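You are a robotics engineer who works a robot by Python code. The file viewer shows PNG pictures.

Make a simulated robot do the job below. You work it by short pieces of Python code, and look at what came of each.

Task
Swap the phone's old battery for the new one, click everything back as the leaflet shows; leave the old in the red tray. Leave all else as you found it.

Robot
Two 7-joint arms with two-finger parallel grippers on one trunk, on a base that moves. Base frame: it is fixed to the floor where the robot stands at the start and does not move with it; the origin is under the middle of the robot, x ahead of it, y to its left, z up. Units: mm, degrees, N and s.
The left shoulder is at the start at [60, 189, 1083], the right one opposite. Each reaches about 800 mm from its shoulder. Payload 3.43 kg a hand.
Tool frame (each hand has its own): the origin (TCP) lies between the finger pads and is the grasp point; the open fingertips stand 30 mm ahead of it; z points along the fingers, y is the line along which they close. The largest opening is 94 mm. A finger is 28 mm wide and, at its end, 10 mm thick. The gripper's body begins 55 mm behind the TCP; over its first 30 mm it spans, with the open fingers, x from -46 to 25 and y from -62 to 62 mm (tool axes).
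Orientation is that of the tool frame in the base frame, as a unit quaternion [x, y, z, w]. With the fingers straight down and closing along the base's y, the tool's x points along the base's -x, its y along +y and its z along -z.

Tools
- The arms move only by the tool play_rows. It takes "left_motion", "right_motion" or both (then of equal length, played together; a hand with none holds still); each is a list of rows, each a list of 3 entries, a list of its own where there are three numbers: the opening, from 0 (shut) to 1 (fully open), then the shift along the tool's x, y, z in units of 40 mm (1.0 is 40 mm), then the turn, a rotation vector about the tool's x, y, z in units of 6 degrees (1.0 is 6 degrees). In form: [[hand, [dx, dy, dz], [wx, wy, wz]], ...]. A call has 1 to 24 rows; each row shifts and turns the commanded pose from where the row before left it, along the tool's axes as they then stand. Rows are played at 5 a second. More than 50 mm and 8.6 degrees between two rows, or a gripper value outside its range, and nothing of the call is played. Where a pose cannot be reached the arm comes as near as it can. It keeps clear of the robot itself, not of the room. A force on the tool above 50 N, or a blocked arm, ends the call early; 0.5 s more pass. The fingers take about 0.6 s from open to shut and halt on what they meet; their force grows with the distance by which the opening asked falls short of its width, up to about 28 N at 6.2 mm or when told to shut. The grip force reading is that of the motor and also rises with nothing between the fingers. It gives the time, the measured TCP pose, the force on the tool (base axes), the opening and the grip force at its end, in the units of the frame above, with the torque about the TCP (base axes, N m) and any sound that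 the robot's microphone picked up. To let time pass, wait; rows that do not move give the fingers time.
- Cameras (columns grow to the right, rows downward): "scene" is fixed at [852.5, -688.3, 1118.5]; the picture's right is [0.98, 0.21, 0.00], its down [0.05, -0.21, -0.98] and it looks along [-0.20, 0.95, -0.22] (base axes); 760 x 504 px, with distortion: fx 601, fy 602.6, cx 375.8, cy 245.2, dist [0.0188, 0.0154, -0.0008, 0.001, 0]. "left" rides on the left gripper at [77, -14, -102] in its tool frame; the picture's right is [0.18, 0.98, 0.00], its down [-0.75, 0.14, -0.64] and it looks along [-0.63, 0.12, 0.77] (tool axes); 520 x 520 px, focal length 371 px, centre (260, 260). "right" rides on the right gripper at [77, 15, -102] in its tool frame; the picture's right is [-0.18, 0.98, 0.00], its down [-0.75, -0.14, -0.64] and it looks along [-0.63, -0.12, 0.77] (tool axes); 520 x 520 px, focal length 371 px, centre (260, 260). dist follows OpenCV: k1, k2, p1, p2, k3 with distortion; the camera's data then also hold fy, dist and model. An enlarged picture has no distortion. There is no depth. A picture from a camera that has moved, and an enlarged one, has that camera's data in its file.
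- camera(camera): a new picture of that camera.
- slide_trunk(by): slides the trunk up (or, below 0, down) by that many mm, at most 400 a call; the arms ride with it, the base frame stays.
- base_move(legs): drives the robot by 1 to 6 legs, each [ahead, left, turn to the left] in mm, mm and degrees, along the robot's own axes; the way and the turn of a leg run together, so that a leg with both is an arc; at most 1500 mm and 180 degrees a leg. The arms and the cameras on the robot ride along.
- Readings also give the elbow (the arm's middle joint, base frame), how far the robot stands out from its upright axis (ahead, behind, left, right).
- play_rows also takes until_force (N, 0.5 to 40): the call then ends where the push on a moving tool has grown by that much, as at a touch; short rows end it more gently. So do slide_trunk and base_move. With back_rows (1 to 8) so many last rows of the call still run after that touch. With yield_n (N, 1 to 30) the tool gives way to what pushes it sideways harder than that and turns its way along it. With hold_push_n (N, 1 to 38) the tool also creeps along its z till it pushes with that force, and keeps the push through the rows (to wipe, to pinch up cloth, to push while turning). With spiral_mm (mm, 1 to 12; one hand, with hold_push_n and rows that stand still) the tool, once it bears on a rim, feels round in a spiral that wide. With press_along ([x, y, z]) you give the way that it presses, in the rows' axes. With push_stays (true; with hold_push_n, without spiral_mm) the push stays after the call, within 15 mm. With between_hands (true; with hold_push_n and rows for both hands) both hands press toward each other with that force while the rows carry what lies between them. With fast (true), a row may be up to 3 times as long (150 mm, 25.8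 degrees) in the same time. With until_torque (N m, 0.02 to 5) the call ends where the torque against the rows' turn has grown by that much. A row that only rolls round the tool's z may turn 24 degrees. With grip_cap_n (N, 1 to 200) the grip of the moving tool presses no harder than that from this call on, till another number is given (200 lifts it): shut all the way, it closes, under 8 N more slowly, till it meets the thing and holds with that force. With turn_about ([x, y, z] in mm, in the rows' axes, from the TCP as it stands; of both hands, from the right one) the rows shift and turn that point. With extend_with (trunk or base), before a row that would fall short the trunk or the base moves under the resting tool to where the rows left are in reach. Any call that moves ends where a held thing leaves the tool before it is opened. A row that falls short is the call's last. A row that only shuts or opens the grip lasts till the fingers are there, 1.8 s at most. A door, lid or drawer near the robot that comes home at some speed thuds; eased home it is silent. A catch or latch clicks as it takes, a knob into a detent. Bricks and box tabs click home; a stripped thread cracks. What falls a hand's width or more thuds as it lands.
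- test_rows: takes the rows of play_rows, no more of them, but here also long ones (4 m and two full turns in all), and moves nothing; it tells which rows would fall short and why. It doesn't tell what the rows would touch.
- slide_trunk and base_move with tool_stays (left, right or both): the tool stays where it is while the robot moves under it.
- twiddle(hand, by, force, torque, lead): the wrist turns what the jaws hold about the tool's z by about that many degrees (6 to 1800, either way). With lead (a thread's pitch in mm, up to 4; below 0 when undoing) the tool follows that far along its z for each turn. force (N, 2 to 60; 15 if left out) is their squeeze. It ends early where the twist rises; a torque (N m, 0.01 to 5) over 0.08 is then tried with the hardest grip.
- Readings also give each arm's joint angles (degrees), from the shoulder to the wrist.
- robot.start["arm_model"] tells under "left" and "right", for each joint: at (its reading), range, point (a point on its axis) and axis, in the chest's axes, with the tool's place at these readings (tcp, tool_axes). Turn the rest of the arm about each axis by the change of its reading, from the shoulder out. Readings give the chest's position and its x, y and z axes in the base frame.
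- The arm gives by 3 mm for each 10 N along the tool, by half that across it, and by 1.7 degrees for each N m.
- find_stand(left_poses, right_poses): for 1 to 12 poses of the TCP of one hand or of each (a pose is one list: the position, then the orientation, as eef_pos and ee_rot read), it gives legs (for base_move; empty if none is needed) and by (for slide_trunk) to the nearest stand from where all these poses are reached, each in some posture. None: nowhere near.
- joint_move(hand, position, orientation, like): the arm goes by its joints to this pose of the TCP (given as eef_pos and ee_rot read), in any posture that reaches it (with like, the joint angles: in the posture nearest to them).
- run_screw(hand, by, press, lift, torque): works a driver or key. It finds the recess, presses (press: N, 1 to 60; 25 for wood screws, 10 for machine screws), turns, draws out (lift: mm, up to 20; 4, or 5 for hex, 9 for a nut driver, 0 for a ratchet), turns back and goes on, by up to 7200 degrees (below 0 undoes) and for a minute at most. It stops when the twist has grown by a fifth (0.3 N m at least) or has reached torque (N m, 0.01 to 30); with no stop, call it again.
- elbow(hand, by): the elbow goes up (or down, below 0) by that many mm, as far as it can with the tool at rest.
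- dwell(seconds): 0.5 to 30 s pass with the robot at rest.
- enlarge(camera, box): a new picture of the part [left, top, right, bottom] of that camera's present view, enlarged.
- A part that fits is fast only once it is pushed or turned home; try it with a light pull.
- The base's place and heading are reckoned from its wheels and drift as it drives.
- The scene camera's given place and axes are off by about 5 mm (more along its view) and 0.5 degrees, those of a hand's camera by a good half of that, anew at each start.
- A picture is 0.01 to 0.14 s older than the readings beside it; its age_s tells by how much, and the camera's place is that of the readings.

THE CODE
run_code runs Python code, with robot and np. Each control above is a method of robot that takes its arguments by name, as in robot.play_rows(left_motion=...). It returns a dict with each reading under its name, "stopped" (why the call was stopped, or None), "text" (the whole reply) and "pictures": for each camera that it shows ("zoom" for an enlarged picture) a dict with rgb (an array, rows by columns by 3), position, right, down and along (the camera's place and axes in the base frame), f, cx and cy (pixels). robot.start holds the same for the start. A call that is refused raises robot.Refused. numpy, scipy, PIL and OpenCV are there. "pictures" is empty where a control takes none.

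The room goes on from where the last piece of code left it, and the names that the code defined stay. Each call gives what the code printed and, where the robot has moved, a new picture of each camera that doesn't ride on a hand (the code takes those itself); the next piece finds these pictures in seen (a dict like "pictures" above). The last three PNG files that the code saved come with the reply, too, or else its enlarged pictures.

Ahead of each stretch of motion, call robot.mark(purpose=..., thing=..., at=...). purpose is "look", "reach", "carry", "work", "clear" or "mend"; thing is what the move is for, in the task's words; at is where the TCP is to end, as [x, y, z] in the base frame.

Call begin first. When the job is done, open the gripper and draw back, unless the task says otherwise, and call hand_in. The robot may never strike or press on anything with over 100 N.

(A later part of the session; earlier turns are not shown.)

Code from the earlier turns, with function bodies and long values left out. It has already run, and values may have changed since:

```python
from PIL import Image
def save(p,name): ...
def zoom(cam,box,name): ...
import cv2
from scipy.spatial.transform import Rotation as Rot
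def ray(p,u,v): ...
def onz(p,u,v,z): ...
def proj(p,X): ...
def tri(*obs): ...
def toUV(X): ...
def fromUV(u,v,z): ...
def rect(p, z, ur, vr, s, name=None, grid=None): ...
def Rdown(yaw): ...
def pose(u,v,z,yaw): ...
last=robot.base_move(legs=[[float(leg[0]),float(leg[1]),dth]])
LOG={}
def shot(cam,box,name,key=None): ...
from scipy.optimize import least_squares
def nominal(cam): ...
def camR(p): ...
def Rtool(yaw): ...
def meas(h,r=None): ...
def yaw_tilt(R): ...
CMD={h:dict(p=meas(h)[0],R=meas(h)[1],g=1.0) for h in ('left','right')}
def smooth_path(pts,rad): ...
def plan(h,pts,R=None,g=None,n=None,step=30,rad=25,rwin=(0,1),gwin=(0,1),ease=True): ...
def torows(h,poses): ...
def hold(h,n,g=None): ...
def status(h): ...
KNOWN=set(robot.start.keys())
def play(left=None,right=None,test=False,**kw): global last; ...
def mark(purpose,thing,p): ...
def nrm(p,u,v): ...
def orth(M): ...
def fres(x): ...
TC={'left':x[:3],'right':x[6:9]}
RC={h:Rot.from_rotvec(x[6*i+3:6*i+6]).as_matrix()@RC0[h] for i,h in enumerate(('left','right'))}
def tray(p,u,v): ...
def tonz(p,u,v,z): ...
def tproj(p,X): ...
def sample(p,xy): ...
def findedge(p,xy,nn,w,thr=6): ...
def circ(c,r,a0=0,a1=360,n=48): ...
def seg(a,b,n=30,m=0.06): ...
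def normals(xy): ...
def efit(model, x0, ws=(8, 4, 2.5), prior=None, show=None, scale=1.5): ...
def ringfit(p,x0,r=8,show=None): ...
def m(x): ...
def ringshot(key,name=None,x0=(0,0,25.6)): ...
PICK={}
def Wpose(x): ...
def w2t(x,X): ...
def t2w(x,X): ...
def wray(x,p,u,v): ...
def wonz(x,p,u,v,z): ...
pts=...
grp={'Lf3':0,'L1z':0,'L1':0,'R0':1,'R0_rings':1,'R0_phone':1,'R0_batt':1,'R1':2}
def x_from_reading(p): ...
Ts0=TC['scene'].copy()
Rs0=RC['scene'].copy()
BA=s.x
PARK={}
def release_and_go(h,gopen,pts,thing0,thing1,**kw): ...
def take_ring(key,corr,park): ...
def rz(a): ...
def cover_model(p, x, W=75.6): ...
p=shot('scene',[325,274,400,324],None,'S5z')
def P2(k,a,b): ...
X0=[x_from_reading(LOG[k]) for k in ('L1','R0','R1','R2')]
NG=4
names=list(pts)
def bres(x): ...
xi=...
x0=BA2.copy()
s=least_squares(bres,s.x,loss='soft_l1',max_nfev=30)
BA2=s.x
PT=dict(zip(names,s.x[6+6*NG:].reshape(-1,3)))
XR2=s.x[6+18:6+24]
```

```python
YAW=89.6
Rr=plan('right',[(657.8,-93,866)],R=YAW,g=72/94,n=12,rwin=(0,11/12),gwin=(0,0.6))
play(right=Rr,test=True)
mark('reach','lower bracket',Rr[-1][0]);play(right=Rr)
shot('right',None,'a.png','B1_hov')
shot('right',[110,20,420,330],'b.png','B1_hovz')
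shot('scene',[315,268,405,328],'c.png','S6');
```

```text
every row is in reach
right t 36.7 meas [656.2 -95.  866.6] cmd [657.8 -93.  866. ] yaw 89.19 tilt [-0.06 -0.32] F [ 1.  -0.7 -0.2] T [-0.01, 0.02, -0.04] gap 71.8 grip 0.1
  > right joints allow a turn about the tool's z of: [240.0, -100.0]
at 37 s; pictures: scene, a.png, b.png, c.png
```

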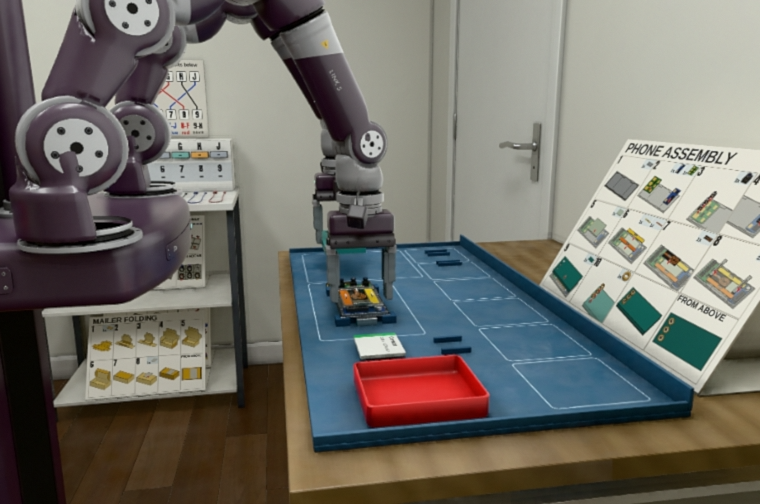

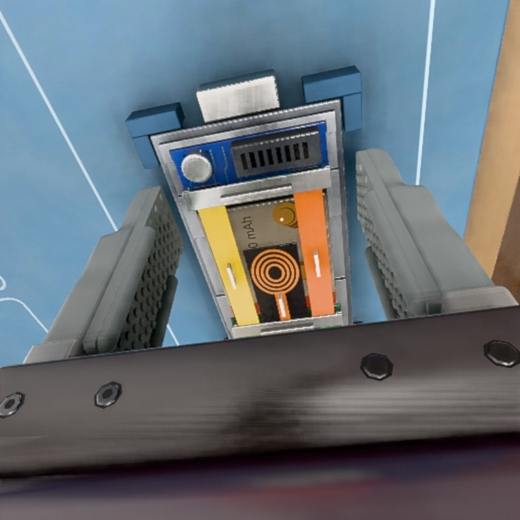

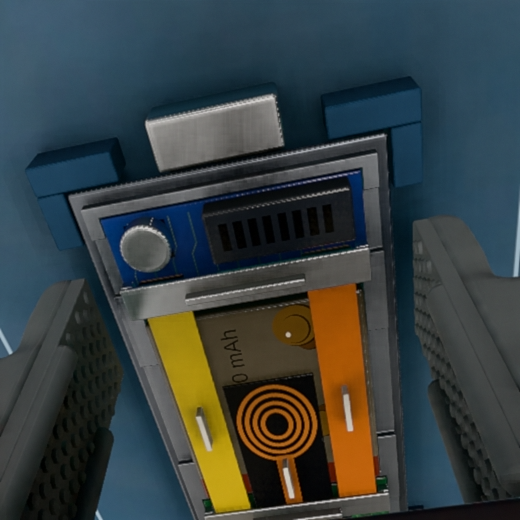

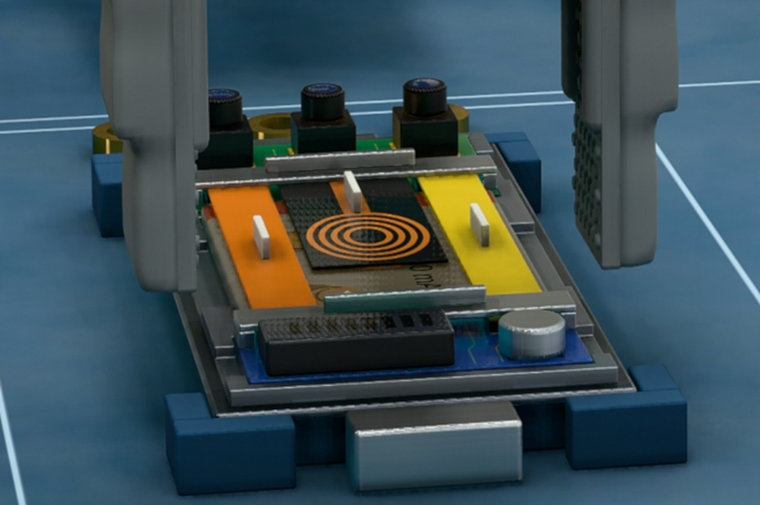

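```python
OF=np.array([658.45,-43.4,0]);PY=-0.45;RF=rz(PY)
def W2F(X): return (np.array(X)-OF)@RF
def F2W(X): return np.array(X)@RF.T+OF
def xW2F(x): return np.r_[W2F(x[:3]),x[3]-PY,x[4],x[5]]
# from here on tool poses x are in the phone frame F
PF={n:W2F(X) for n,X in PT.items()}
def pnp(p,obs,x0,sig=(2,2,2,.5,.3,.3)):
    X=np.array([PF[n] if isinstance(n,str) else n for n,_,_ in obs],float);uv=np.array([o[1:] for o in obs],float)
    s=least_squares(lambda x:np.r_[(tproj(p,w2t(x,X))-uv).ravel(),(x-x0)/sig],x0,loss='soft_l1');print('pnp',np.abs(s.fun[:-6]).max().round(1));return s.x
def rectF(p,x,z,ur,vr,s,name=None,grid=10):
    H=int((ur[1]-ur[0])*s);W=int((vr[1]-vr[0])*s)
    uu=ur[1]-(np.arange(H)+.5)/s;vv=vr[1]-(np.arange(W)+.5)/s
    X=np.stack(np.broadcast_arrays(uu[:,None],vv[None,:],z),-1).reshape(-1,3)
    xy=tproj(p,w2t(x,X) if p['cam']!='scene' else F2W(X))-0.5
    im=np.ascontiguousarray(cv2.remap(p['rgb'],xy[:,0].reshape(H,W).astype('f'),xy[:,1].reshape(H,W).astype('f'),cv2.INTER_CUBIC))
    if grid:
        us=np.arange(np.ceil(ur[0]/grid)*grid,ur[1],grid);vs=np.arange(np.ceil(vr[0]/grid)*grid,vr[1],grid)
        for u in us: cv2.putText(im,'%g'%u,(2,int((ur[1]-u)*s)+4),0,0.4,(255,0,255),1)
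        for v in vs: cv2.putText(im,'%g'%v,(int((vr[1]-v)*s)-10,12),0,0.4,(255,0,255),1)
        for u in us:
            for v in vs: cv2.circle(im,(int(round((vr[1]-v)*s)),int(round((ur[1]-u)*s))),1,(255,0,255),-1)
    if name: Image.fromarray(im).save(name)
    return im
XF={'R2':xW2F(XR2)}
p=LOG['B1_hovz'];x0=xW2F(x_from_reading(p));print(x0.round(2))
XF['B1_hov']=pnp(p,[('B1a',370,250),('B1b',371,280),('B1c',121,291),('mot',146,249),('ota',347,399),('otb',350,430),('yta',200,419),('ytb',209,449),('cta',287,473),('ctb',291,497),('frame',386,134),('clb',146,121),('clc',159,171),('coa',311,374),('cob',225,386)],x0);print(XF['B1_hov'].round(2))
def mosaic(keys,x,z,ur,vr,s):
    out=None
    for k in keys:
        im=rectF(LOG[k],x,z,ur,vr,s)
        if out is None: out=im
        else:
            m=cv2.erode((im.sum(2)>0).astype('uint8'),np.ones((5,5)))>0;out[m]=im[m]
    return out
a=mosaic(['R2','R2a','R2b','R2c'],XF['R2'],821.6,(-50,50),(-95,95),7);b=rectF(p,XF['B1_hov'],821.6,(-50,50),(-95,95),7)
Image.fromarray(np.vstack([a,b])).save('a.png')
```

```text
[ -1.15 -51.35 866.59  89.63  -0.23   0.03]
pnp 4.3
[ -2.47 -50.62 867.27  89.73  -0.01  -0.01]
at 37 s; pictures: a.png
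```

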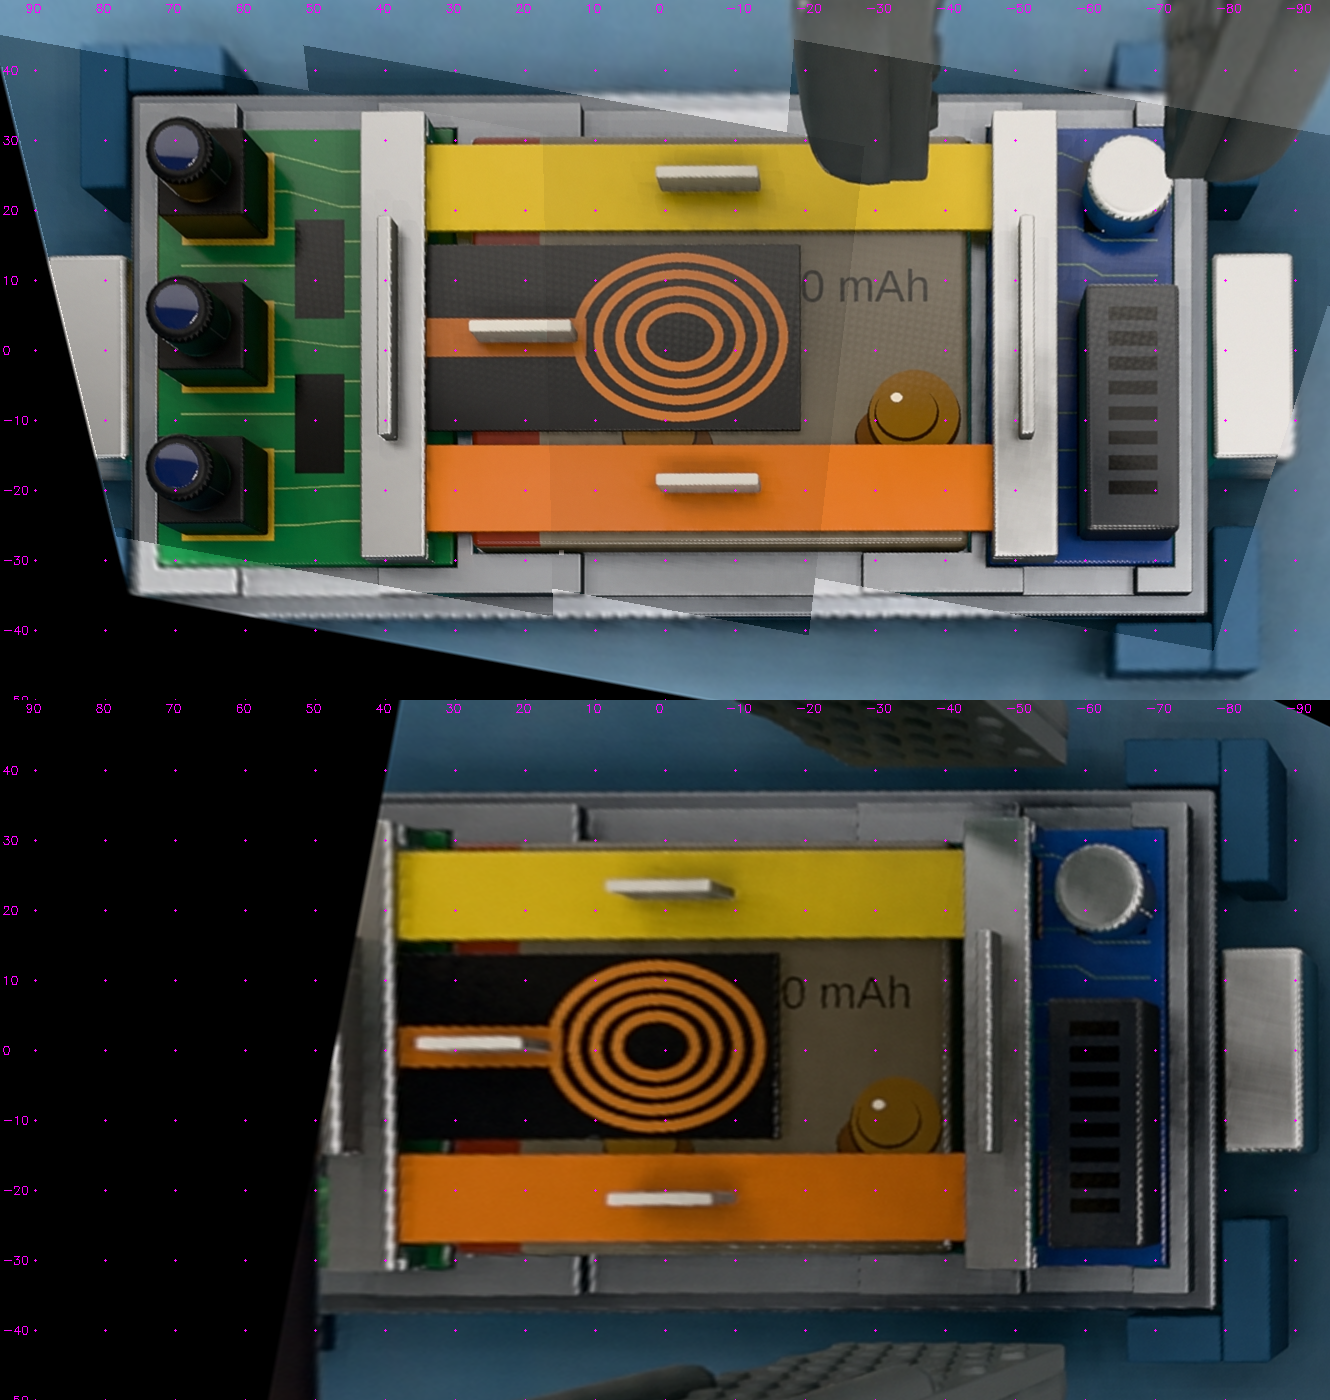

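```python
BOX={
'static':[(-37.6,37.6,-77.6,77.6,816,819.1),(-35,35,-75,75,819.1,820.6),(-31.2,31.2,-72,-46,820.6,821.6),(-31.2,31.2,30,72,820.6,821.6),
   (-35,35,-75,-72.3,820,822.6),(-35,35,72.3,75,820,822.6),(-27.3,5.8,-71.5,-59.2,821.6,829.9),(15.5,26.5,-71,-60,821.6,828.85),
   (-14.6,14.6,-90,-79,807.9,819),(-14.6,14.6,79,90,807.9,819)]+
   [(c-6.2,c+6.2,55.8,68.2,821.6,831) for c in (-21,0,21)]+[(c-4,c+4,58,66,831,837.4) for c in (-21,0,21)]+
   [tuple(sorted((su*31.4,su*35)))+b+(820,822.6) for su in (-1,1) for b in ((-75,-67),(-51,-28),(12,41),(60,75))]+
   [tuple(sorted((su*a,su*b)))+tuple(sorted((sv*c,sv*d)))+(807.9,819.5) for su in (-1,1) for sv in (-1,1) for a,b,c,d in ((38.5,45.5,65,85.5),(24,45.5,78.5,85.5))],
'B1':[(-30.8,30.8,-55.3,-46.5,821.6,827.8),(-15,15,-51.8,-50,827.8,830.85)],
'B2':[(-30.8,30.8,32.4,41.2,821.6,827.8),(-15,15,35.9,37.7,827.8,830.85)],
'coil':[(-13,13,-19.5,41,825.6,826.15),(-1,1,11.3,25.3,826.1,830.85)],
'orange':[(-27,-14.8,-55,41,825.6,826.15),(-21.9,-19.9,-14.1,-0.1,826.1,830.85)],
'yellow':[(14.8,27,-55,41,825.6,826.15),(19.9,21.9,-14.1,-0.1,826.1,830.85)],
'batt':[(-29,29,-42,28,820.6,824.6)]}
def raybox(o,D,b):
    lo=np.array(b[0::2]);hi=np.array(b[1::2])
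    with np.errstate(divide='ignore',invalid='ignore'):
        t1=(lo-o)/D;t2=(hi-o)/D
    tn=np.minimum(t1,t2).max(1);tf=np.maximum(t1,t2).min(1)
    return np.where((tn<=tf)&(tn>0),tn,np.inf)
def pixdirs(p):
    H,W=p['rgb'].shape[:2];uu,vv=np.meshgrid(np.arange(W)+.5,np.arange(H)+.5)
    return np.c_[((uu-p['cx'])/p['f']).ravel(),((vv-p['cy'])/p['f']).ravel(),np.ones(H*W)]@RC[p['cam']].T
def handmask(p,gap):
    D=pixdirs(p);o=TC[p['cam']];m=np.zeros(len(D),bool);g=gap/2
    for b in [(-15,15,g-.5,g+12,-60,31),(-15,15,-g-12,-g+.5,-60,31),(-16,16,g-2.5,g+18,-60,7),(-16,16,-g-18,-g+2.5,-60,7),(-50,27,-80,80,-95,-52)]:
        m|=np.isfinite(raybox(o,D,b))
    return m.reshape(p['rgb'].shape[:2])
def cast(p,x,parts):
    R=Wpose(x);D=pixdirs(p)@R.T;o=R@TC[p['cam']]+x[:3]
    t=(807.9-o[2])/D[:,2];lab=np.zeros(len(D),int)
    for i,n in enumerate(['static']+list(parts)):
        for b in BOX[n]:
            tb=raybox(o,D,b);k=tb<t;t[k]=tb[k];lab[k]=i
    sh=p['rgb'].shape[:2];return (o+D*t[:,None]).reshape(*sh,3),lab.reshape(sh)
def feat(p,sig):
    key=('_f',sig)
    if key not in p:
        I=np.log(p['rgb'].astype('f')+20);a=cv2.GaussianBlur(I,(0,0),sig);b=cv2.GaussianBlur(I,(0,0),sig*3);d=a-b
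        n=np.sqrt(cv2.GaussianBlur((d*d).mean(2),(0,0),sig*3)+0.02**2);p[key]=d/n[...,None]
    return p[key]
def bil(F,xy):
    n=len(xy);m=int(np.ceil(n/1000));q=np.zeros((m*1000,2));q[:n]=xy-0.5
    x0=np.floor(q[:n]).astype(int);fr=q[:n]-x0;H,W=F.shape[:2];i=np.clip(x0[:,1],0,H-2);j=np.clip(x0[:,0],0,W-2);a=fr[:,0:1];b=fr[:,1:2]
    return F[i,j]*(1-a)*(1-b)+F[i,j+1]*a*(1-b)+F[i+1,j]*(1-a)*b+F[i+1,j+1]*a*b
def align(ref,xref,mask,Xref,cur,x0,curmask=None,sigs=(4,2,1.2),sig=(3,3,3,1,.3,.3),N=5000,show=None):
    x=np.array(x0,float);xp=x.copy();rng=np.random.default_rng(0)
    for sg in sigs:
        Fr=feat(ref,sg);Fc=feat(cur,sg);g=np.hypot(*np.gradient(cv2.GaussianBlur(ref['rgb'].astype('f'),(0,0),sg),axis=(0,1))).sum(2)*sg
        ii,jj=np.nonzero(mask&(g>8));k=rng.permutation(len(ii))[:N];ii,jj=ii[k],jj[k];X=Xref[ii,jj];xy=tproj(cur,w2t(x,X));H,W=cur['rgb'].shape[:2]
        ok=(xy[:,0]>6)&(xy[:,0]<W-6)&(xy[:,1]>6)&(xy[:,1]<H-6)
        if curmask is not None: ok[ok]&=~curmask[xy[ok,1].astype(int),xy[ok,0].astype(int)]
        X=X[ok];T=Fr[ii[ok],jj[ok]]
        f=lambda d:np.r_[(bil(Fc,tproj(cur,w2t(xp+d,X)))-T).ravel()*0.5,(d/np.array(sig))*0.3]
        s=least_squares(f,x-xp,loss='cauchy',f_scale=0.25,diff_step=None,x_scale=[1,1,1,.5,.3,.3],max_nfev=30);x=xp+s.x
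    c=np.corrcoef(bil(Fc,tproj(cur,w2t(x,X))).ravel(),T.ravel())[0,1]
    print('align n',len(X),'corr %.2f'%c,x.round(2))
    if show:
        im=cur['rgb'].copy()
        for q in tproj(cur,w2t(x,X))[::2].astype(int): im[np.clip(q[1],0,H-1),np.clip(q[0],0,W-1)]=(255,0,255)
        Image.fromarray(im).save(show)
    return x
def dil(m,k): return cv2.dilate(m.astype('uint8'),np.ones((2*k+1,2*k+1)))>0
def shotR(box,key,name=None):
    p=shot('right',box,name,key);p['gap']=last['right_finger_gap'];p['cmd']=CMD['right']['p'].copy();p['cmdR']=CMD['right']['R'];return p
def stepto(h,xnow,xt,**kw):
    d=RF@(np.array(xt[:3])-xnow[:3]);dR=Rot.from_matrix(RF@Wpose(xt)@Wpose(xnow).T@RF.T)
    return CMD[h]['p']+d,dR*CMD[h]['R']
BX=[110,20,420,330]
LOG['B1_hovz']['gap']=71.8
tp,tR=stepto('right',XF['B1_hov'],np.array([0,-50.9,854.4,90,0,0]))
c=CMD['right']['p'];Rr=plan('right',[tp+[0,0,7],tp],R=tR,g=68/94,n=3,rad=3)
mark('reach','lower bracket',tp);play(right=Rr)
cur=shotR(BX,'B1_pre','a.png');ref=LOG['B1_hovz']
Xr,lab=cast(ref,XF['B1_hov'],['B1','B2','coil','orange','yellow','batt'])
XF['B1_pre']=align(ref,XF['B1_hov'],~dil(handmask(ref,ref['gap']),5),Xr,cur,[0,-50.9,854.4,90,0,0],dil(handmask(cur,cur['gap']),5),show='b.png')
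shot('scene',[315,268,405,328],'c.png');
```

```text
right t 37.7 meas [658.4 -94.9 854.7] cmd [660.27 -93.3  853.13] yaw 89.70 tilt [-0.06 -0.32] F [ 0.2 -0.1  0.4] T [0.01, 0.02, -0.01] gap 67.8 grip 0.1
  > right joints allow a turn about the tool's z of: [240.0, -100.0]
align n 4308 corr 0.95 [  0.5  -51.02 854.07  90.24  -0.15   0.13]
at 38 s; pictures: scene, a.png, b.png, c.png
```

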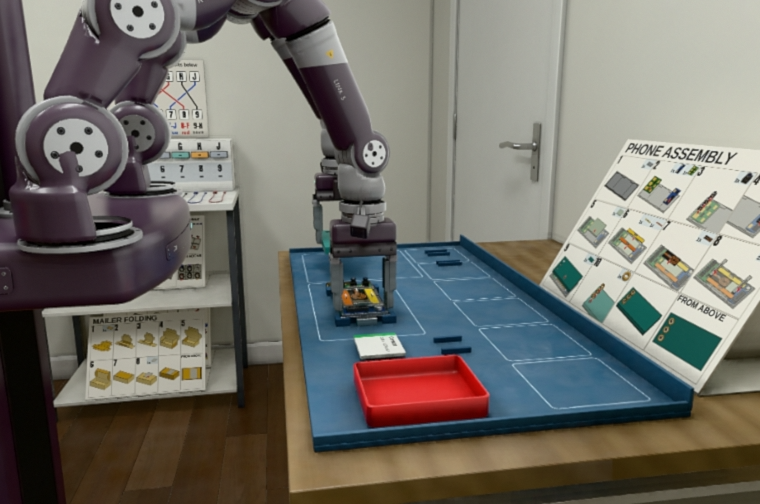

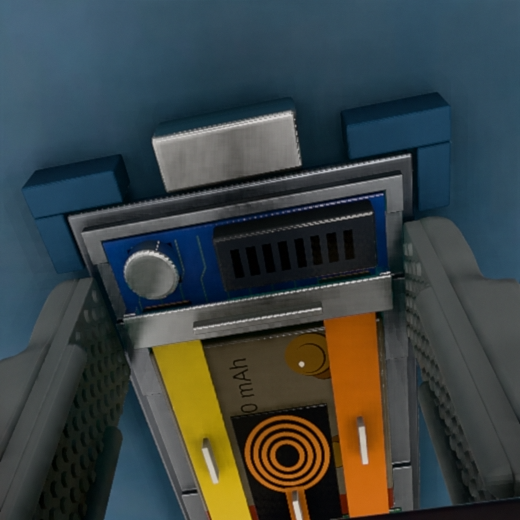

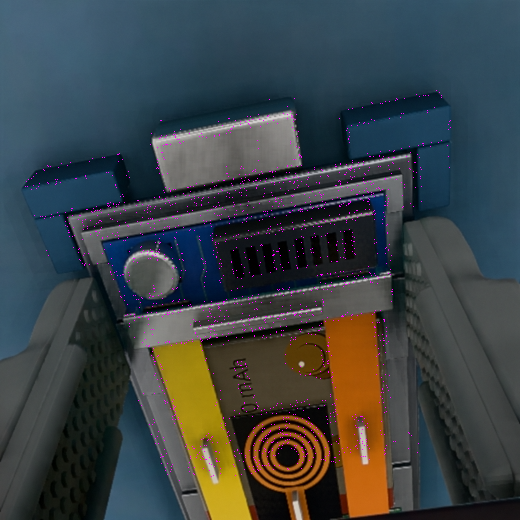

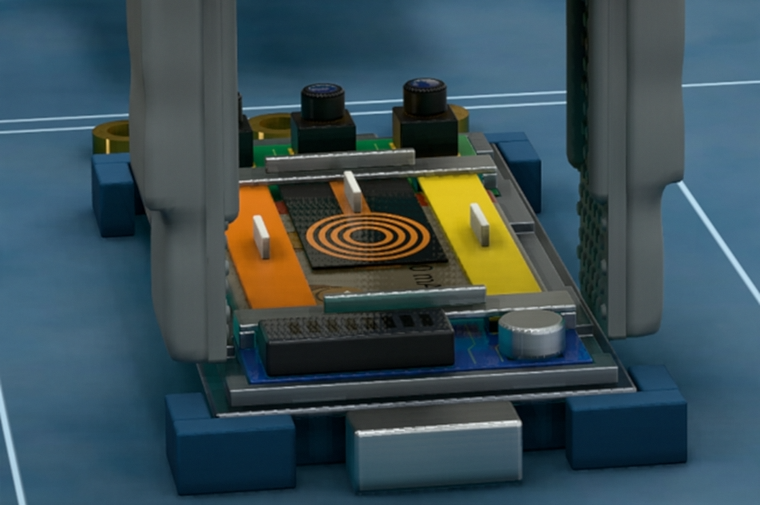

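```python
INSIDE=['B1','B2','coil','orange','yellow','batt']
def locate(key,refkey,x0,parts_ref,use=None,show=None,**kw):
    # pose of the tool in F for picture key, against picture refkey; use: labels to match
    ref=LOG[refkey];cur=LOG[key];Xr,lab=cast(ref,XF[refkey],parts_ref);allp=['static']+list(parts_ref)
    use=allp if use is None else use
    bad=~np.isin(lab,[allp.index(n) for n in use])
    m=~dil(handmask(ref,ref['gap']),5)&~dil(bad,7)
    cm=dil(handmask(cur,cur['gap']),5)
    if 'extra' in kw: cm|=kw.pop('extra')
    return align(ref,XF[refkey],m,Xr,cur,x0,cm,show=show,**kw)
REFP={}
def grip_and_pop(name,thing,prekey,xt,wmin,wmax,box=BX,lift=8,limit=25,**kw):
    tp,tR=stepto('right',XF[prekey],xt)
    mark('reach',thing,tp);play(right=[(tp,tR,0.0)],**kw)
    shotR(box,name+'_grip','a.png');shotR(None,name+'_gripF');shot('scene',[315,268,405,328],None,name+'_gripS')
    XF[name+'_grip']=locate(name+'_grip',prekey,xt,INSIDE);XF[name+'_gripF']=XF[name+'_grip'];REFP[name]=list(INSIDE)
    PICK[name]=dict(cmd=CMD['right']['p'].copy(),R=CMD['right']['R'])
    if not wmin<last['right_finger_gap']<wmax: print('unexpected width');return
    c=CMD['right']['p'];mark('work',thing,c+[0,0,lift])
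    play(right=plan('right',[c+[0,0,lift]],n=4,ease=False),until_force=limit)
    shotR(box,name+'_up','b.png');shot('scene',[315,268,405,328],'c.png',name+'_upS')
grip_and_pop('B1','lower bracket','B1_pre',np.array([0.15,-51,854.1,90.05,-0.15,0.13]),58,63)
```

```text
right t 38.4 meas [658.1 -95.3 854.7] cmd [659.92 -93.28 853.16] yaw 89.60 tilt [-0.1  -0.06] F [-2.8  2.1  2.7] T [-0.01, 0.09, -0.07] gap 61.2 grip 27.7
  > right joints allow a turn about the tool's z of: [240.0, -100.0]
align n 4721 corr 0.98 [  0.28 -51.35 854.03  90.26   0.1    0.11]
right t 39.5 meas [658.7 -95.1 861.5] cmd [659.92 -93.28 861.16] yaw 89.60 tilt [ 0.06 -0.1 ] F [ 0.5  0.9 -0.2] T [-0.01, 0.0, 0.02] gap 61.2 grip 28.0
  > right joints allow a turn about the tool's z of: [240.0, -100.0]
  > heard: pop
at 40 s; pictures: scene, a.png, b.png, c.png
```

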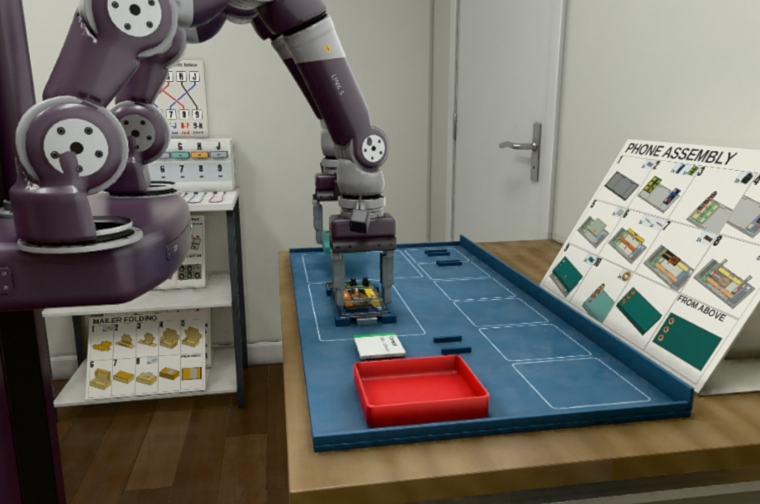

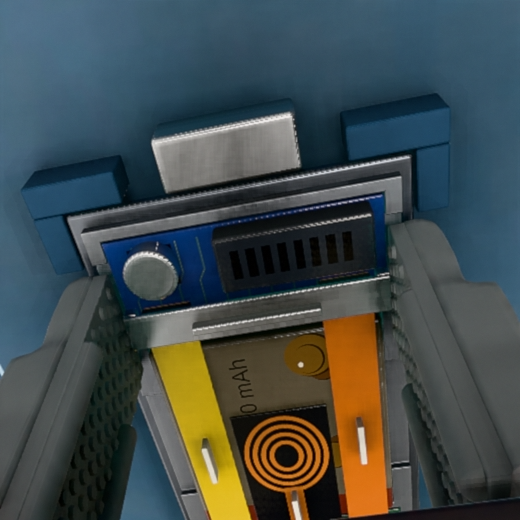

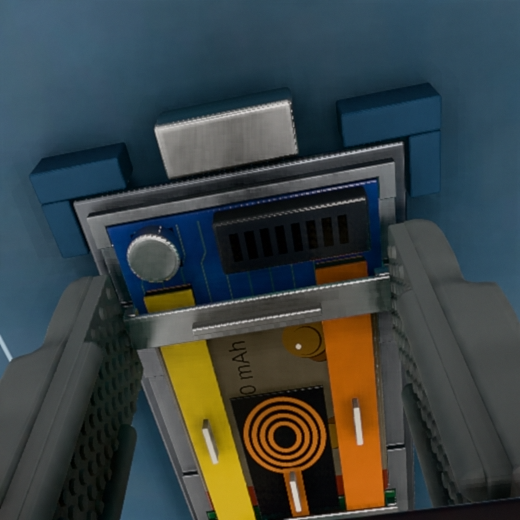

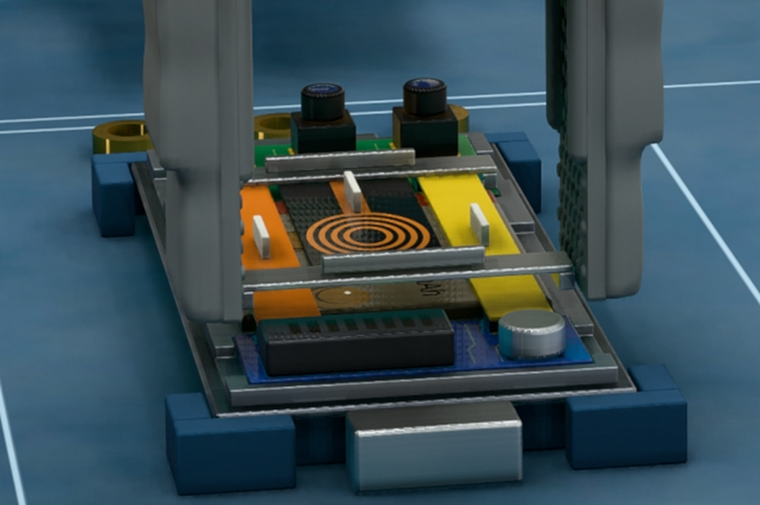

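```python
def carry_down(h,thing,dest,zt,purpose='carry',last_gap=2.5,**kw):
    c=CMD[h]['p'];dest=np.array(dest,float)
    P=plan(h,[(c[0],c[1],zt),(dest[0],dest[1],zt),dest+[0,0,last_gap]],rad=kw.pop('rad',12),step=kw.pop('step',24),**kw)
    if last_gap: P.append((dest,P[-1][1],P[-1][2]))
    mark(purpose,thing,dest);return play(**{h:P})
carry_down('right','lower bracket',(659,-175,838.2),872)
shotR(BX,'B1_park','a.png');shot('scene',[320,300,420,366],'c.png');
```

```text
right t 41.6 meas [ 657.5 -176.4  840.6] cmd [ 659.  -175.   838.2] yaw 89.60 tilt [ 0.06 -0.1 ] F [ 1.1  0.9 -0.8] T [-0.01, -0.01, 0.04] gap 61.2 grip 27.8
  > right joints allow a turn about the tool's z of: [250.0, -90.0]
at 42 s; pictures: scene, a.png, c.png
```

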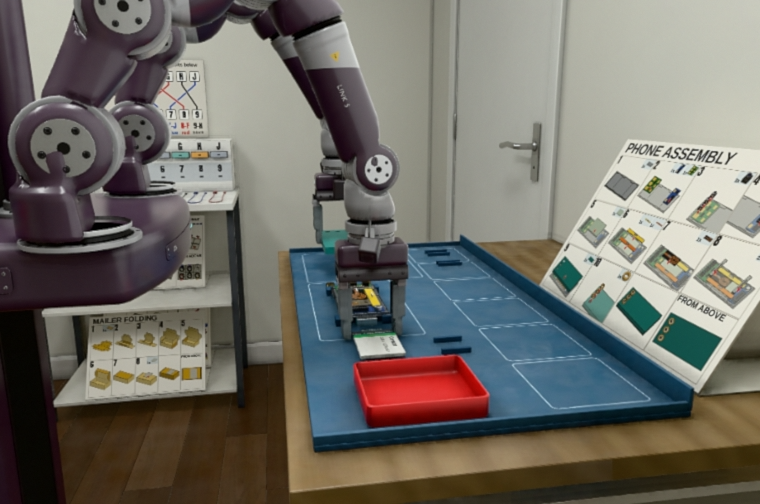

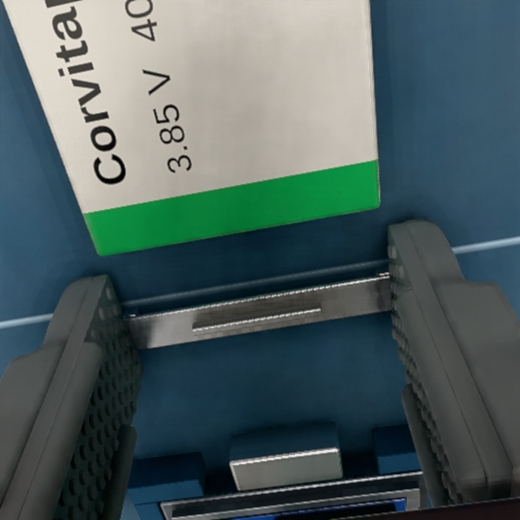

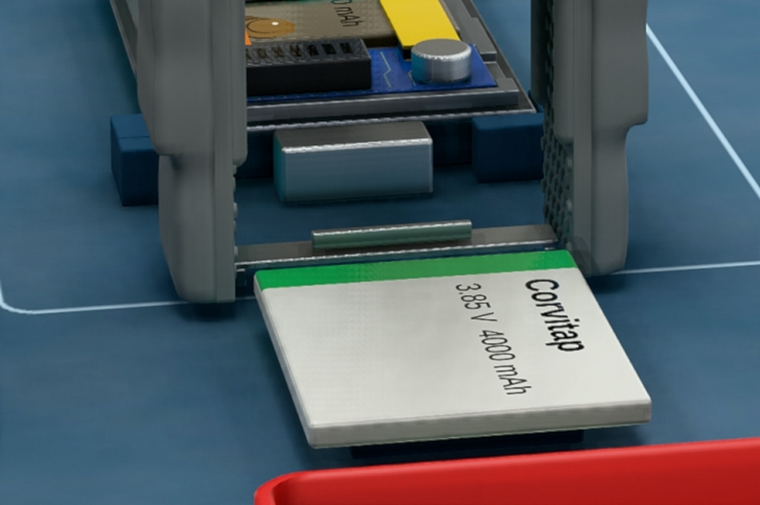

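```python
c=CMD['right']['p']
r=play(right=plan('right',[c+[0,0,-3.0]],n=3,ease=False),until_force=2)
shotR(BX,'B1_park','a.png');shot('scene',[320,300,420,366],'c.png');
```

```text
STOPPED stopped in row 3 (right hand): the force on the tool changed by as much as was asked; the commanded pose now lies on the row's line, as far along as the tool got
right t 42.7 meas [ 658.7 -176.8  838.7] cmd [ 658.72 -176.84  838.7 ] yaw 89.76 tilt [ 0.06 -0.1 ] F [ 0.3 -1.1  1.3] T [-0.07, 0.0, 0.01] gap 61.2 grip 28.2
  > right joints allow a turn about the tool's z of: [250.0, -90.0]
  > stopped in row 3 (right hand): the force on the tool changed by as much as was asked; the commanded pose now lies on the row's line, as far along as the tool got
at 43 s; pictures: scene, a.png, c.png
```

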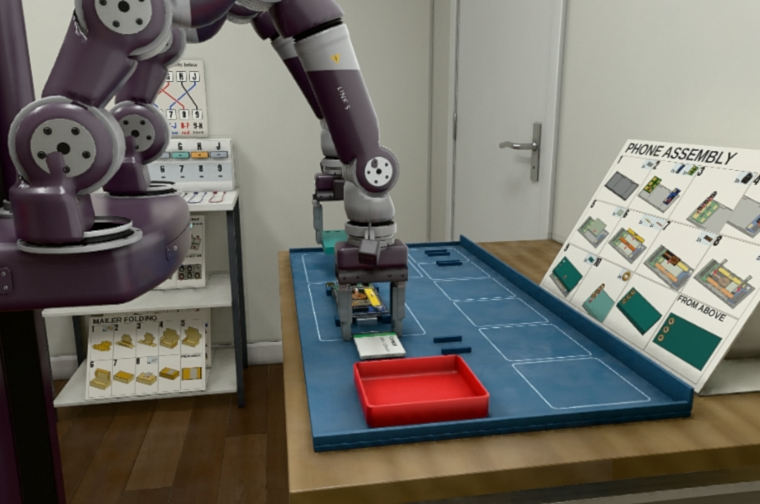

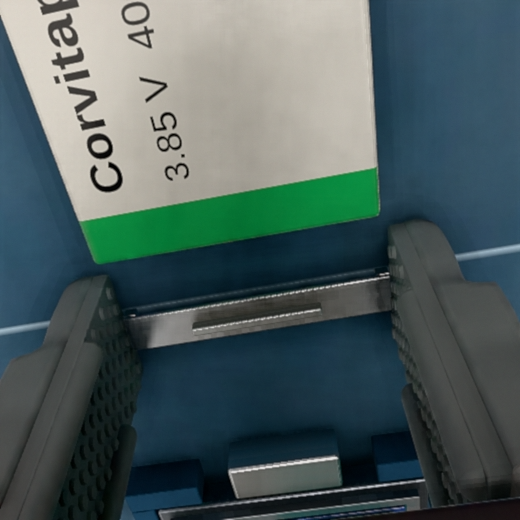

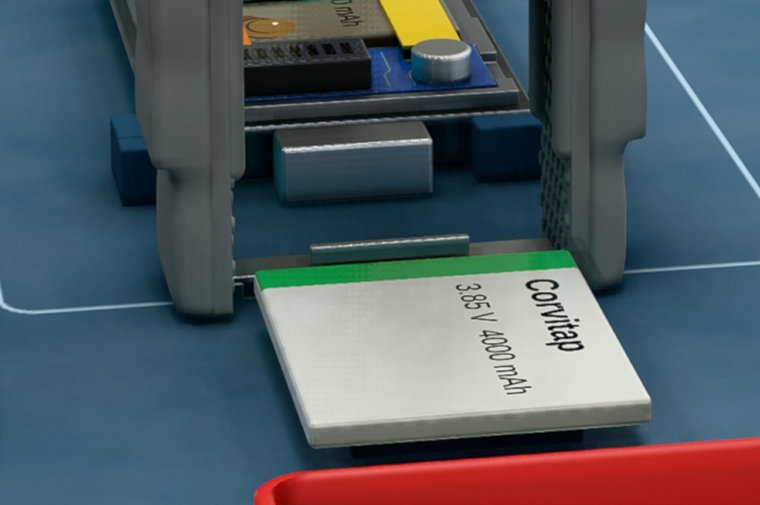

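```python
CMD['right']['p']=np.array([659,-175,835.9])
def play(left=None,right=None,test=False,**kw):
    global last
    d={h:x for h,x in (('left',left),('right',right)) if x}
    n=max(len(x) for x in d.values())
    d={h:list(x)+[x[-1]]*(n-len(x)) for h,x in d.items()}
    args={h+'_motion':torows(h,x) for h,x in d.items()}
    if test:
        print(robot.test_rows(**args)['text']);return
    off={h:CMD[h]['p']-meas(h)[0] for h in d}
    last=robot.play_rows(**args,**kw)
    for h,x in d.items():
        if last['stopped']:
            import re
            mm=re.search(r'row (\d+)',last['stopped']);i=int(mm.group(1))-1 if mm else len(x)-1
            m_=meas(h)[0]+off[h];Pth=[CMD[h]['p']]+[q[0] for q in x[:i+1]];best=None
            for a,b in zip(Pth[:-1],Pth[1:]):
                t=np.clip((m_-a)@(b-a)/max((b-a)@(b-a),1e-9),0,1);q=a+t*(b-a)
                if best is None or np.linalg.norm(q-m_)<np.linalg.norm(best-m_): best=q
            CMD[h]=dict(p=best,R=x[i][1],g=x[i][2])
        else: CMD[h]=dict(p=x[-1][0].copy(),R=x[-1][1],g=x[-1][2])
        status(h)
    for line in last['text'].split('\n'):
        if line.split(':')[0] not in KNOWN and 'joints allow' not in line: print('  >',line)
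    return last
OFFR=np.array([1.6,1.5,-1.2])
def cmdF(u,v,z): return F2W([u,v,z])+OFFR
PARK['B1']=CMD['right']['p'].copy();INSIDE.remove('B1')
mark('clear','lower bracket',CMD['right']['p']);play(right=hold('right',1,70/94))
shotR(BX,'B1_free','b.png')
carry_down('right','upper bracket',cmdF(0,36.8,863),872,purpose='reach',last_gap=0)
p=shotR(BX,'B2_hov','a.png');shotR(None,'B2_hovF')
for k in ('R2','R2z','R2a','R2b','R2c'): XF[k]=XF['R2'];LOG[k]['gap']=19.9
x0=xW2F(x_from_reading(p));print(x0.round(2))
ALLP=['B1','B2','coil','orange','yellow','batt']
XF['B2_hov']=locate('B2_hov','R2c',x0,ALLP,show='c.png',sigs=(6,4,2.5))
locate('B2_hov','R2z',x0,ALLP)
```

```text
right t 43.3 meas [ 658.1 -175.6  838.9] cmd [ 659.  -175.   835.9] yaw 89.19 tilt [-0.13 -0.22] F [ 0.6 -0.4 -0.4] T [0.02, 0.02, 0.0] gap 70.3 grip 0.1
  > left_mean force: [-0.27, -0.37, -0.17]
  > right_mean force: [-0.18, -0.26, 0.23]
right t 46.2 meas [659.5  -5.3 863.4] cmd [660.34  -5.1  861.8 ] yaw 89.19 tilt [-0.13 -0.22] F [ 0.6 -1.3 -0.3] T [0.03, 0.02, 0.01] gap 70.3 grip 0.1
[  0.7   38.04 863.21  89.74  -0.26   0.15]
align n 4946 corr 0.46 [ -0.62  38.43 861.44  89.52  -0.38  -0.29]
align n 2745 corr 0.64 [ -0.69  37.61 861.97  89.57   0.02  -0.44]
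at 46 s; pictures: scene, b.png, a.png, c.png
```

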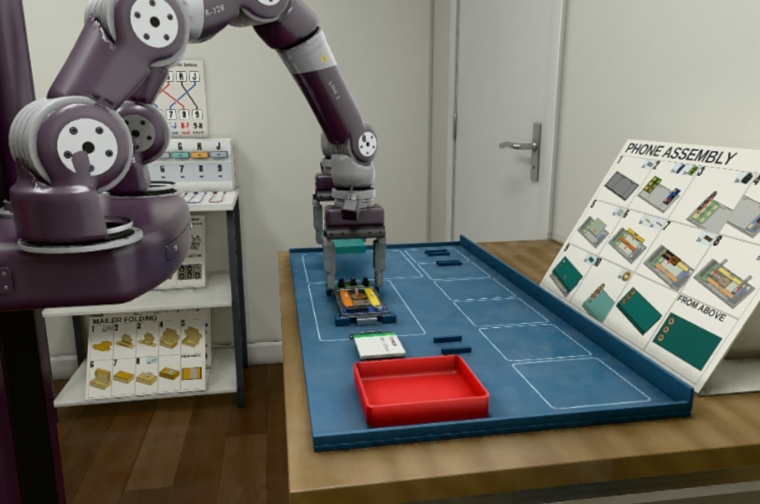

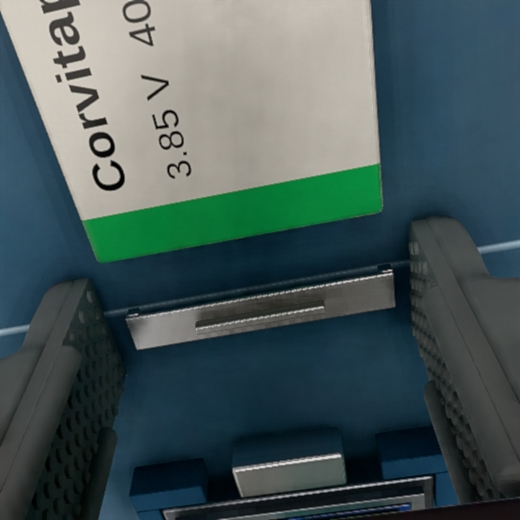

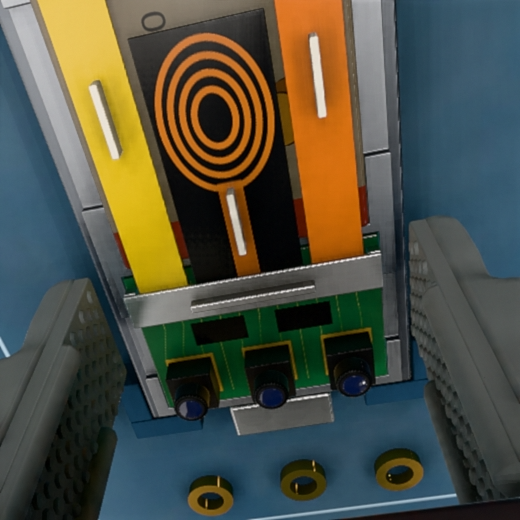

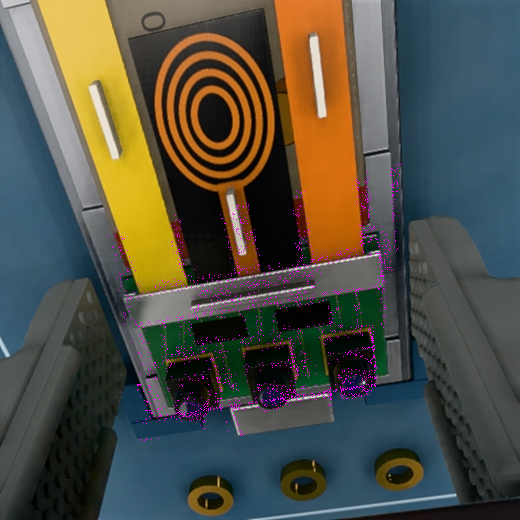

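```python
x=pnp(p,[('B2a',381,253),('B2c',124,297),('B2d',135,328),('ota',313.5,36),('otb',322,116),('yta',94,84),('ytb',115,157),('cta',231,196),('ctb',242,253),('coa',263,9),('cob',128,40),('l0',353,385),('l1',272,398),('l2',191,410)],x0);print(x.round(2))
XF['B2_hov']=x
tp,tR=stepto('right',x,np.array([0.1,36.8,854.2,90.1,x[4],x[5]]))
Rr=plan('right',[tp],R=tR,g=66/94,n=2)
mark('reach','upper bracket',tp);play(right=Rr)
shotR(BX,'B2_pre','a.png')
XF['B2_pre']=locate('B2_pre','B2_hov',[0.1,36.8,854.2,90.1,x[4],x[5]],INSIDE)
shot('scene',[315,268,405,328],'c.png');
```

```text
pnp 2.5
[ -0.56  37.8  862.31  89.7   -0.33   0.12]
right t 47.1 meas [657.8  -7.1 857. ] cmd [660.99  -6.11 853.69] yaw 90.02 tilt [ 0.26 -0.38] F [-0.6  0.  -0.3] T [0.03, -0.01, 0.0] gap 66.2 grip 0.0
align n 4669 corr 0.97 [ -0.76  35.88 855.92  90.47  -0.38  -0.18]
at 47 s; pictures: scene, a.png, c.png
```

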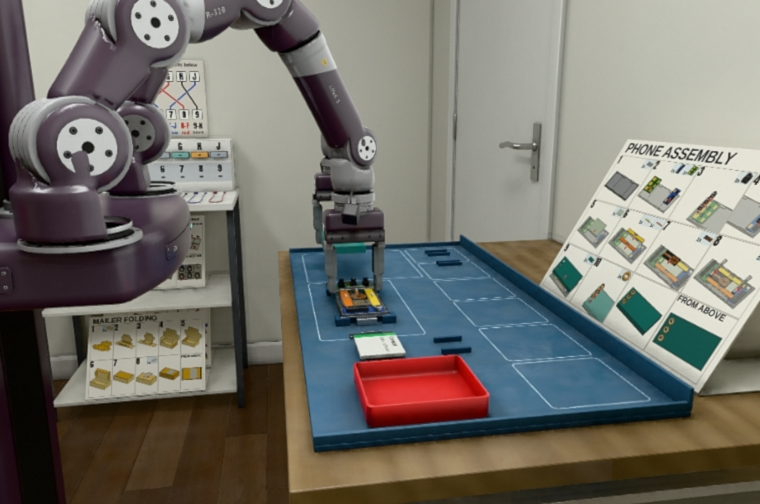

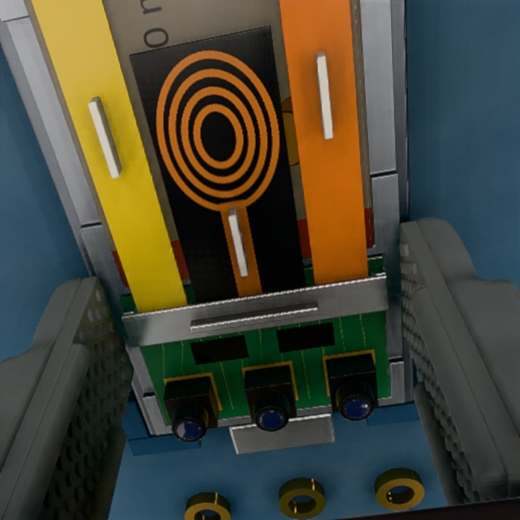

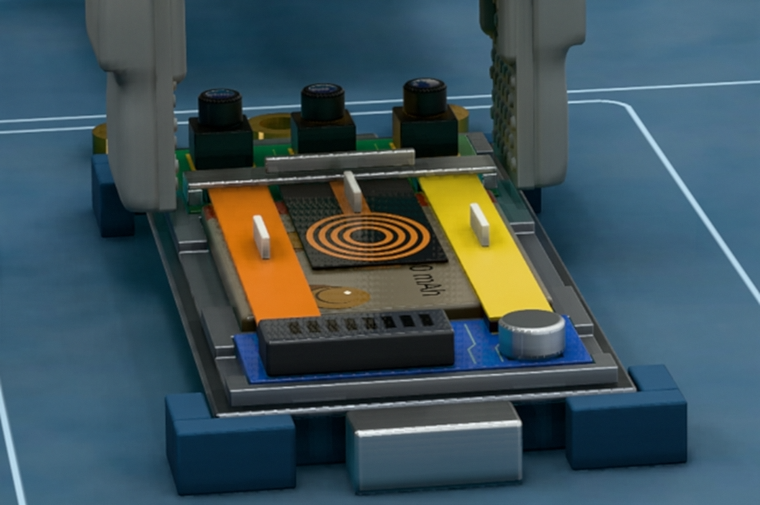

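```python
def grip_and_pop(name,thing,prekey,xt,wmin,wmax,box=BX,lift=8,limit=25,**kw):
    tp,tR=stepto('right',XF[prekey],xt)
    mark('reach',thing,tp);play(right=[(tp,tR,CMD['right']['g']),(tp,tR,0.0)],**kw)
    shotR(box,name+'_grip','a.png');shotR(None,name+'_gripF');shot('scene',[315,268,405,328],None,name+'_gripS')
    XF[name+'_grip']=locate(name+'_grip',prekey,xt,INSIDE);XF[name+'_gripF']=XF[name+'_grip'];REFP[name]=list(INSIDE)
    PICK[name]=dict(cmd=CMD['right']['p'].copy(),R=CMD['right']['R'])
    if not wmin<last['right_finger_gap']<wmax: print('unexpected width');return
    c=CMD['right']['p'];mark('work',thing,c+[0,0,lift])
    play(right=plan('right',[c+[0,0,lift]],n=4,ease=False),until_force=limit)
    shotR(box,name+'_up','b.png');shot('scene',[315,268,405,328],'c.png',name+'_upS')
x=XF['B2_pre']
grip_and_pop('B2','upper bracket','B2_pre',np.array([0.0,36.6,854.2,90.2,x[4],x[5]]),58,63)
```

```text
right t 48.2 meas [660.   -6.8 854.3] cmd [661.76  -5.4  851.97] yaw 89.60 tilt [-0.1  -0.06] F [-2.   2.   0.3] T [0.05, 0.05, 0.03] gap 61.0 grip 27.6
align n 4659 corr 0.98 [  0.06  36.54 854.2   90.06  -0.14   0.11]
right t 49.5 meas [660.2  -7.9 861.5] cmd [661.76  -5.4  859.97] yaw 89.60 tilt [ 0.03 -0.25] F [0.4 1.  0.2] T [-0.04, 0.01, 0.03] gap 61.0 grip 28.3
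  > heard: pop
at 50 s; pictures: scene, a.png, b.png, c.png
```

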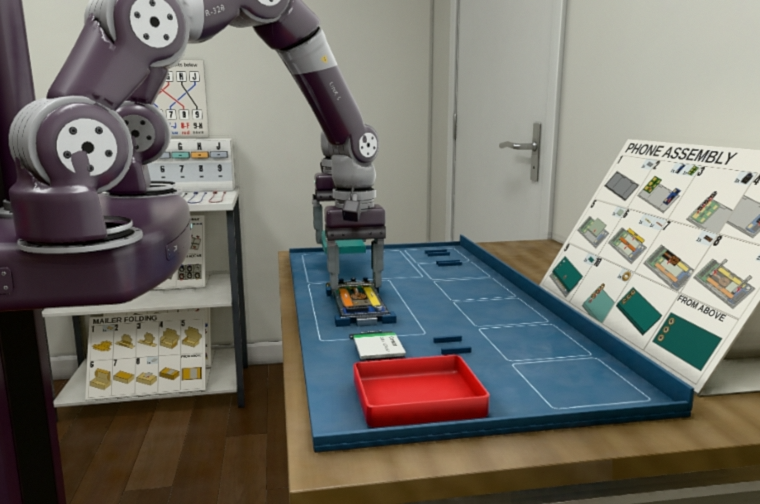

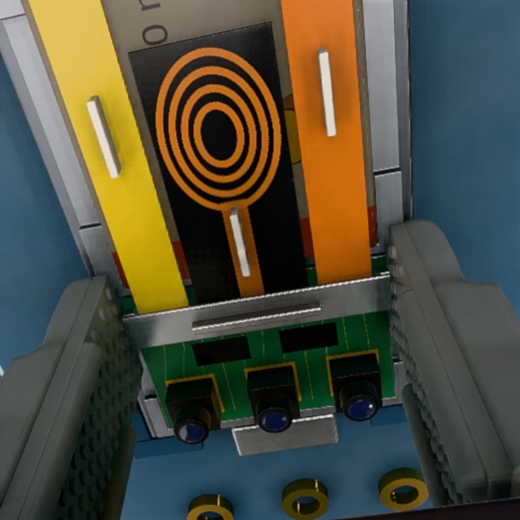

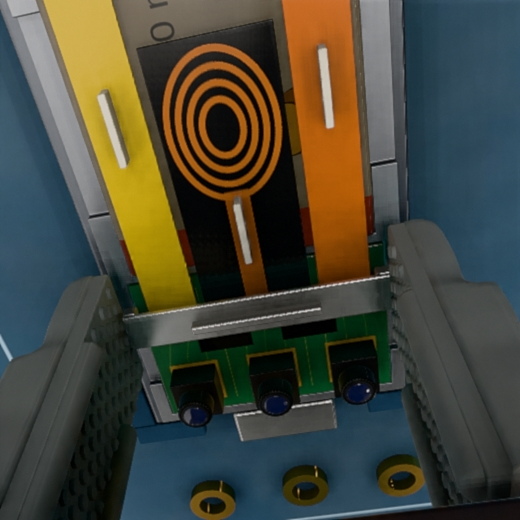

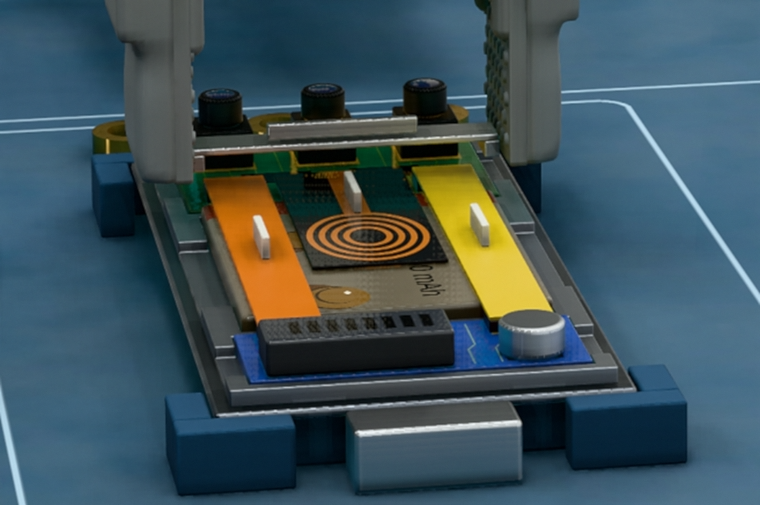

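```python
def touch_down(h,d=5,f=2):
    c=CMD[h]['p'];return play(**{h:plan(h,[c+[0,0,-d]],n=int(np.ceil(d/1.3)),ease=False)},until_force=f)
carry_down('right','upper bracket',(659,-153,838.5),870,last_gap=0)
r=touch_down('right');PARK['B2']=CMD['right']['p'].copy();INSIDE.remove('B2')
shotR(BX,'B2_park')
if r['stopped']:
    mark('clear','upper bracket',CMD['right']['p']);play(right=hold('right',1,70/94));shotR(BX,'B2_free','b.png')
    OFFR=np.array([2.0,1.5,-1.8])
    carry_down('right','coil',cmdF(0,18.3,865),873,purpose='reach',last_gap=0,g=10/94,gwin=(0.35,0.85))
    p=shotR(BX,'coil_hov','a.png');x0=xW2F(x_from_reading(p));print(x0.round(2))
    XF['coil_hov']=locate('coil_hov','B2_hov',x0,['B2']+INSIDE,use=['static']+INSIDE,show='c.png')
```

```text
right t 52.0 meas [ 658.1 -154.9  841.6] cmd [ 659.  -153.   838.5] yaw 89.60 tilt [ 0.03 -0.25] F [-1.2  0.6 -0.5] T [0.02, 0.02, 0.01] gap 61.0 grip 28.2
right t 53.3 meas [ 656.1 -153.8  837.3] cmd [ 659.  -153.   834.2] yaw 89.60 tilt [ 0.03 -0.25] F [-0.2  0.9 -0.4] T [0.02, 0.0, -0.01] gap 61.0 grip 27.7
  > stopped in row 4 (right hand): the force on the tool changed by as much as was asked; the commanded pose now lies on the row's line, as far along as the tool got
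right t 53.8 meas [ 656.8 -153.5  838. ] cmd [ 659.  -153.   834.2] yaw 89.60 tilt [-0.13 -0.22] F [ 0.  -1.   0.2] T [0.02, 0.0, 0.02] gap 70.1 grip 0.1
  > left_mean force: [-0.13, -0.13, 0.04]
  > right_mean force: [0.08, 0.07, 0.2]
right t 56.2 meas [658.1 -24.3 867.3] cmd [660.59 -23.6  863.2 ] yaw 89.51 tilt [ 0.16 -0.44] F [-0.4  0.9 -0.5] T [-0.02, 0.0, -0.01] gap 10.3 grip 0.0
[ -0.07  19.79 867.11  89.92  -0.36  -0.  ]
align n 3335 corr 0.94 [ -1.06  20.31 866.89  89.9   -0.45  -0.07]
at 56 s; pictures: scene, b.png, a.png, c.png
```

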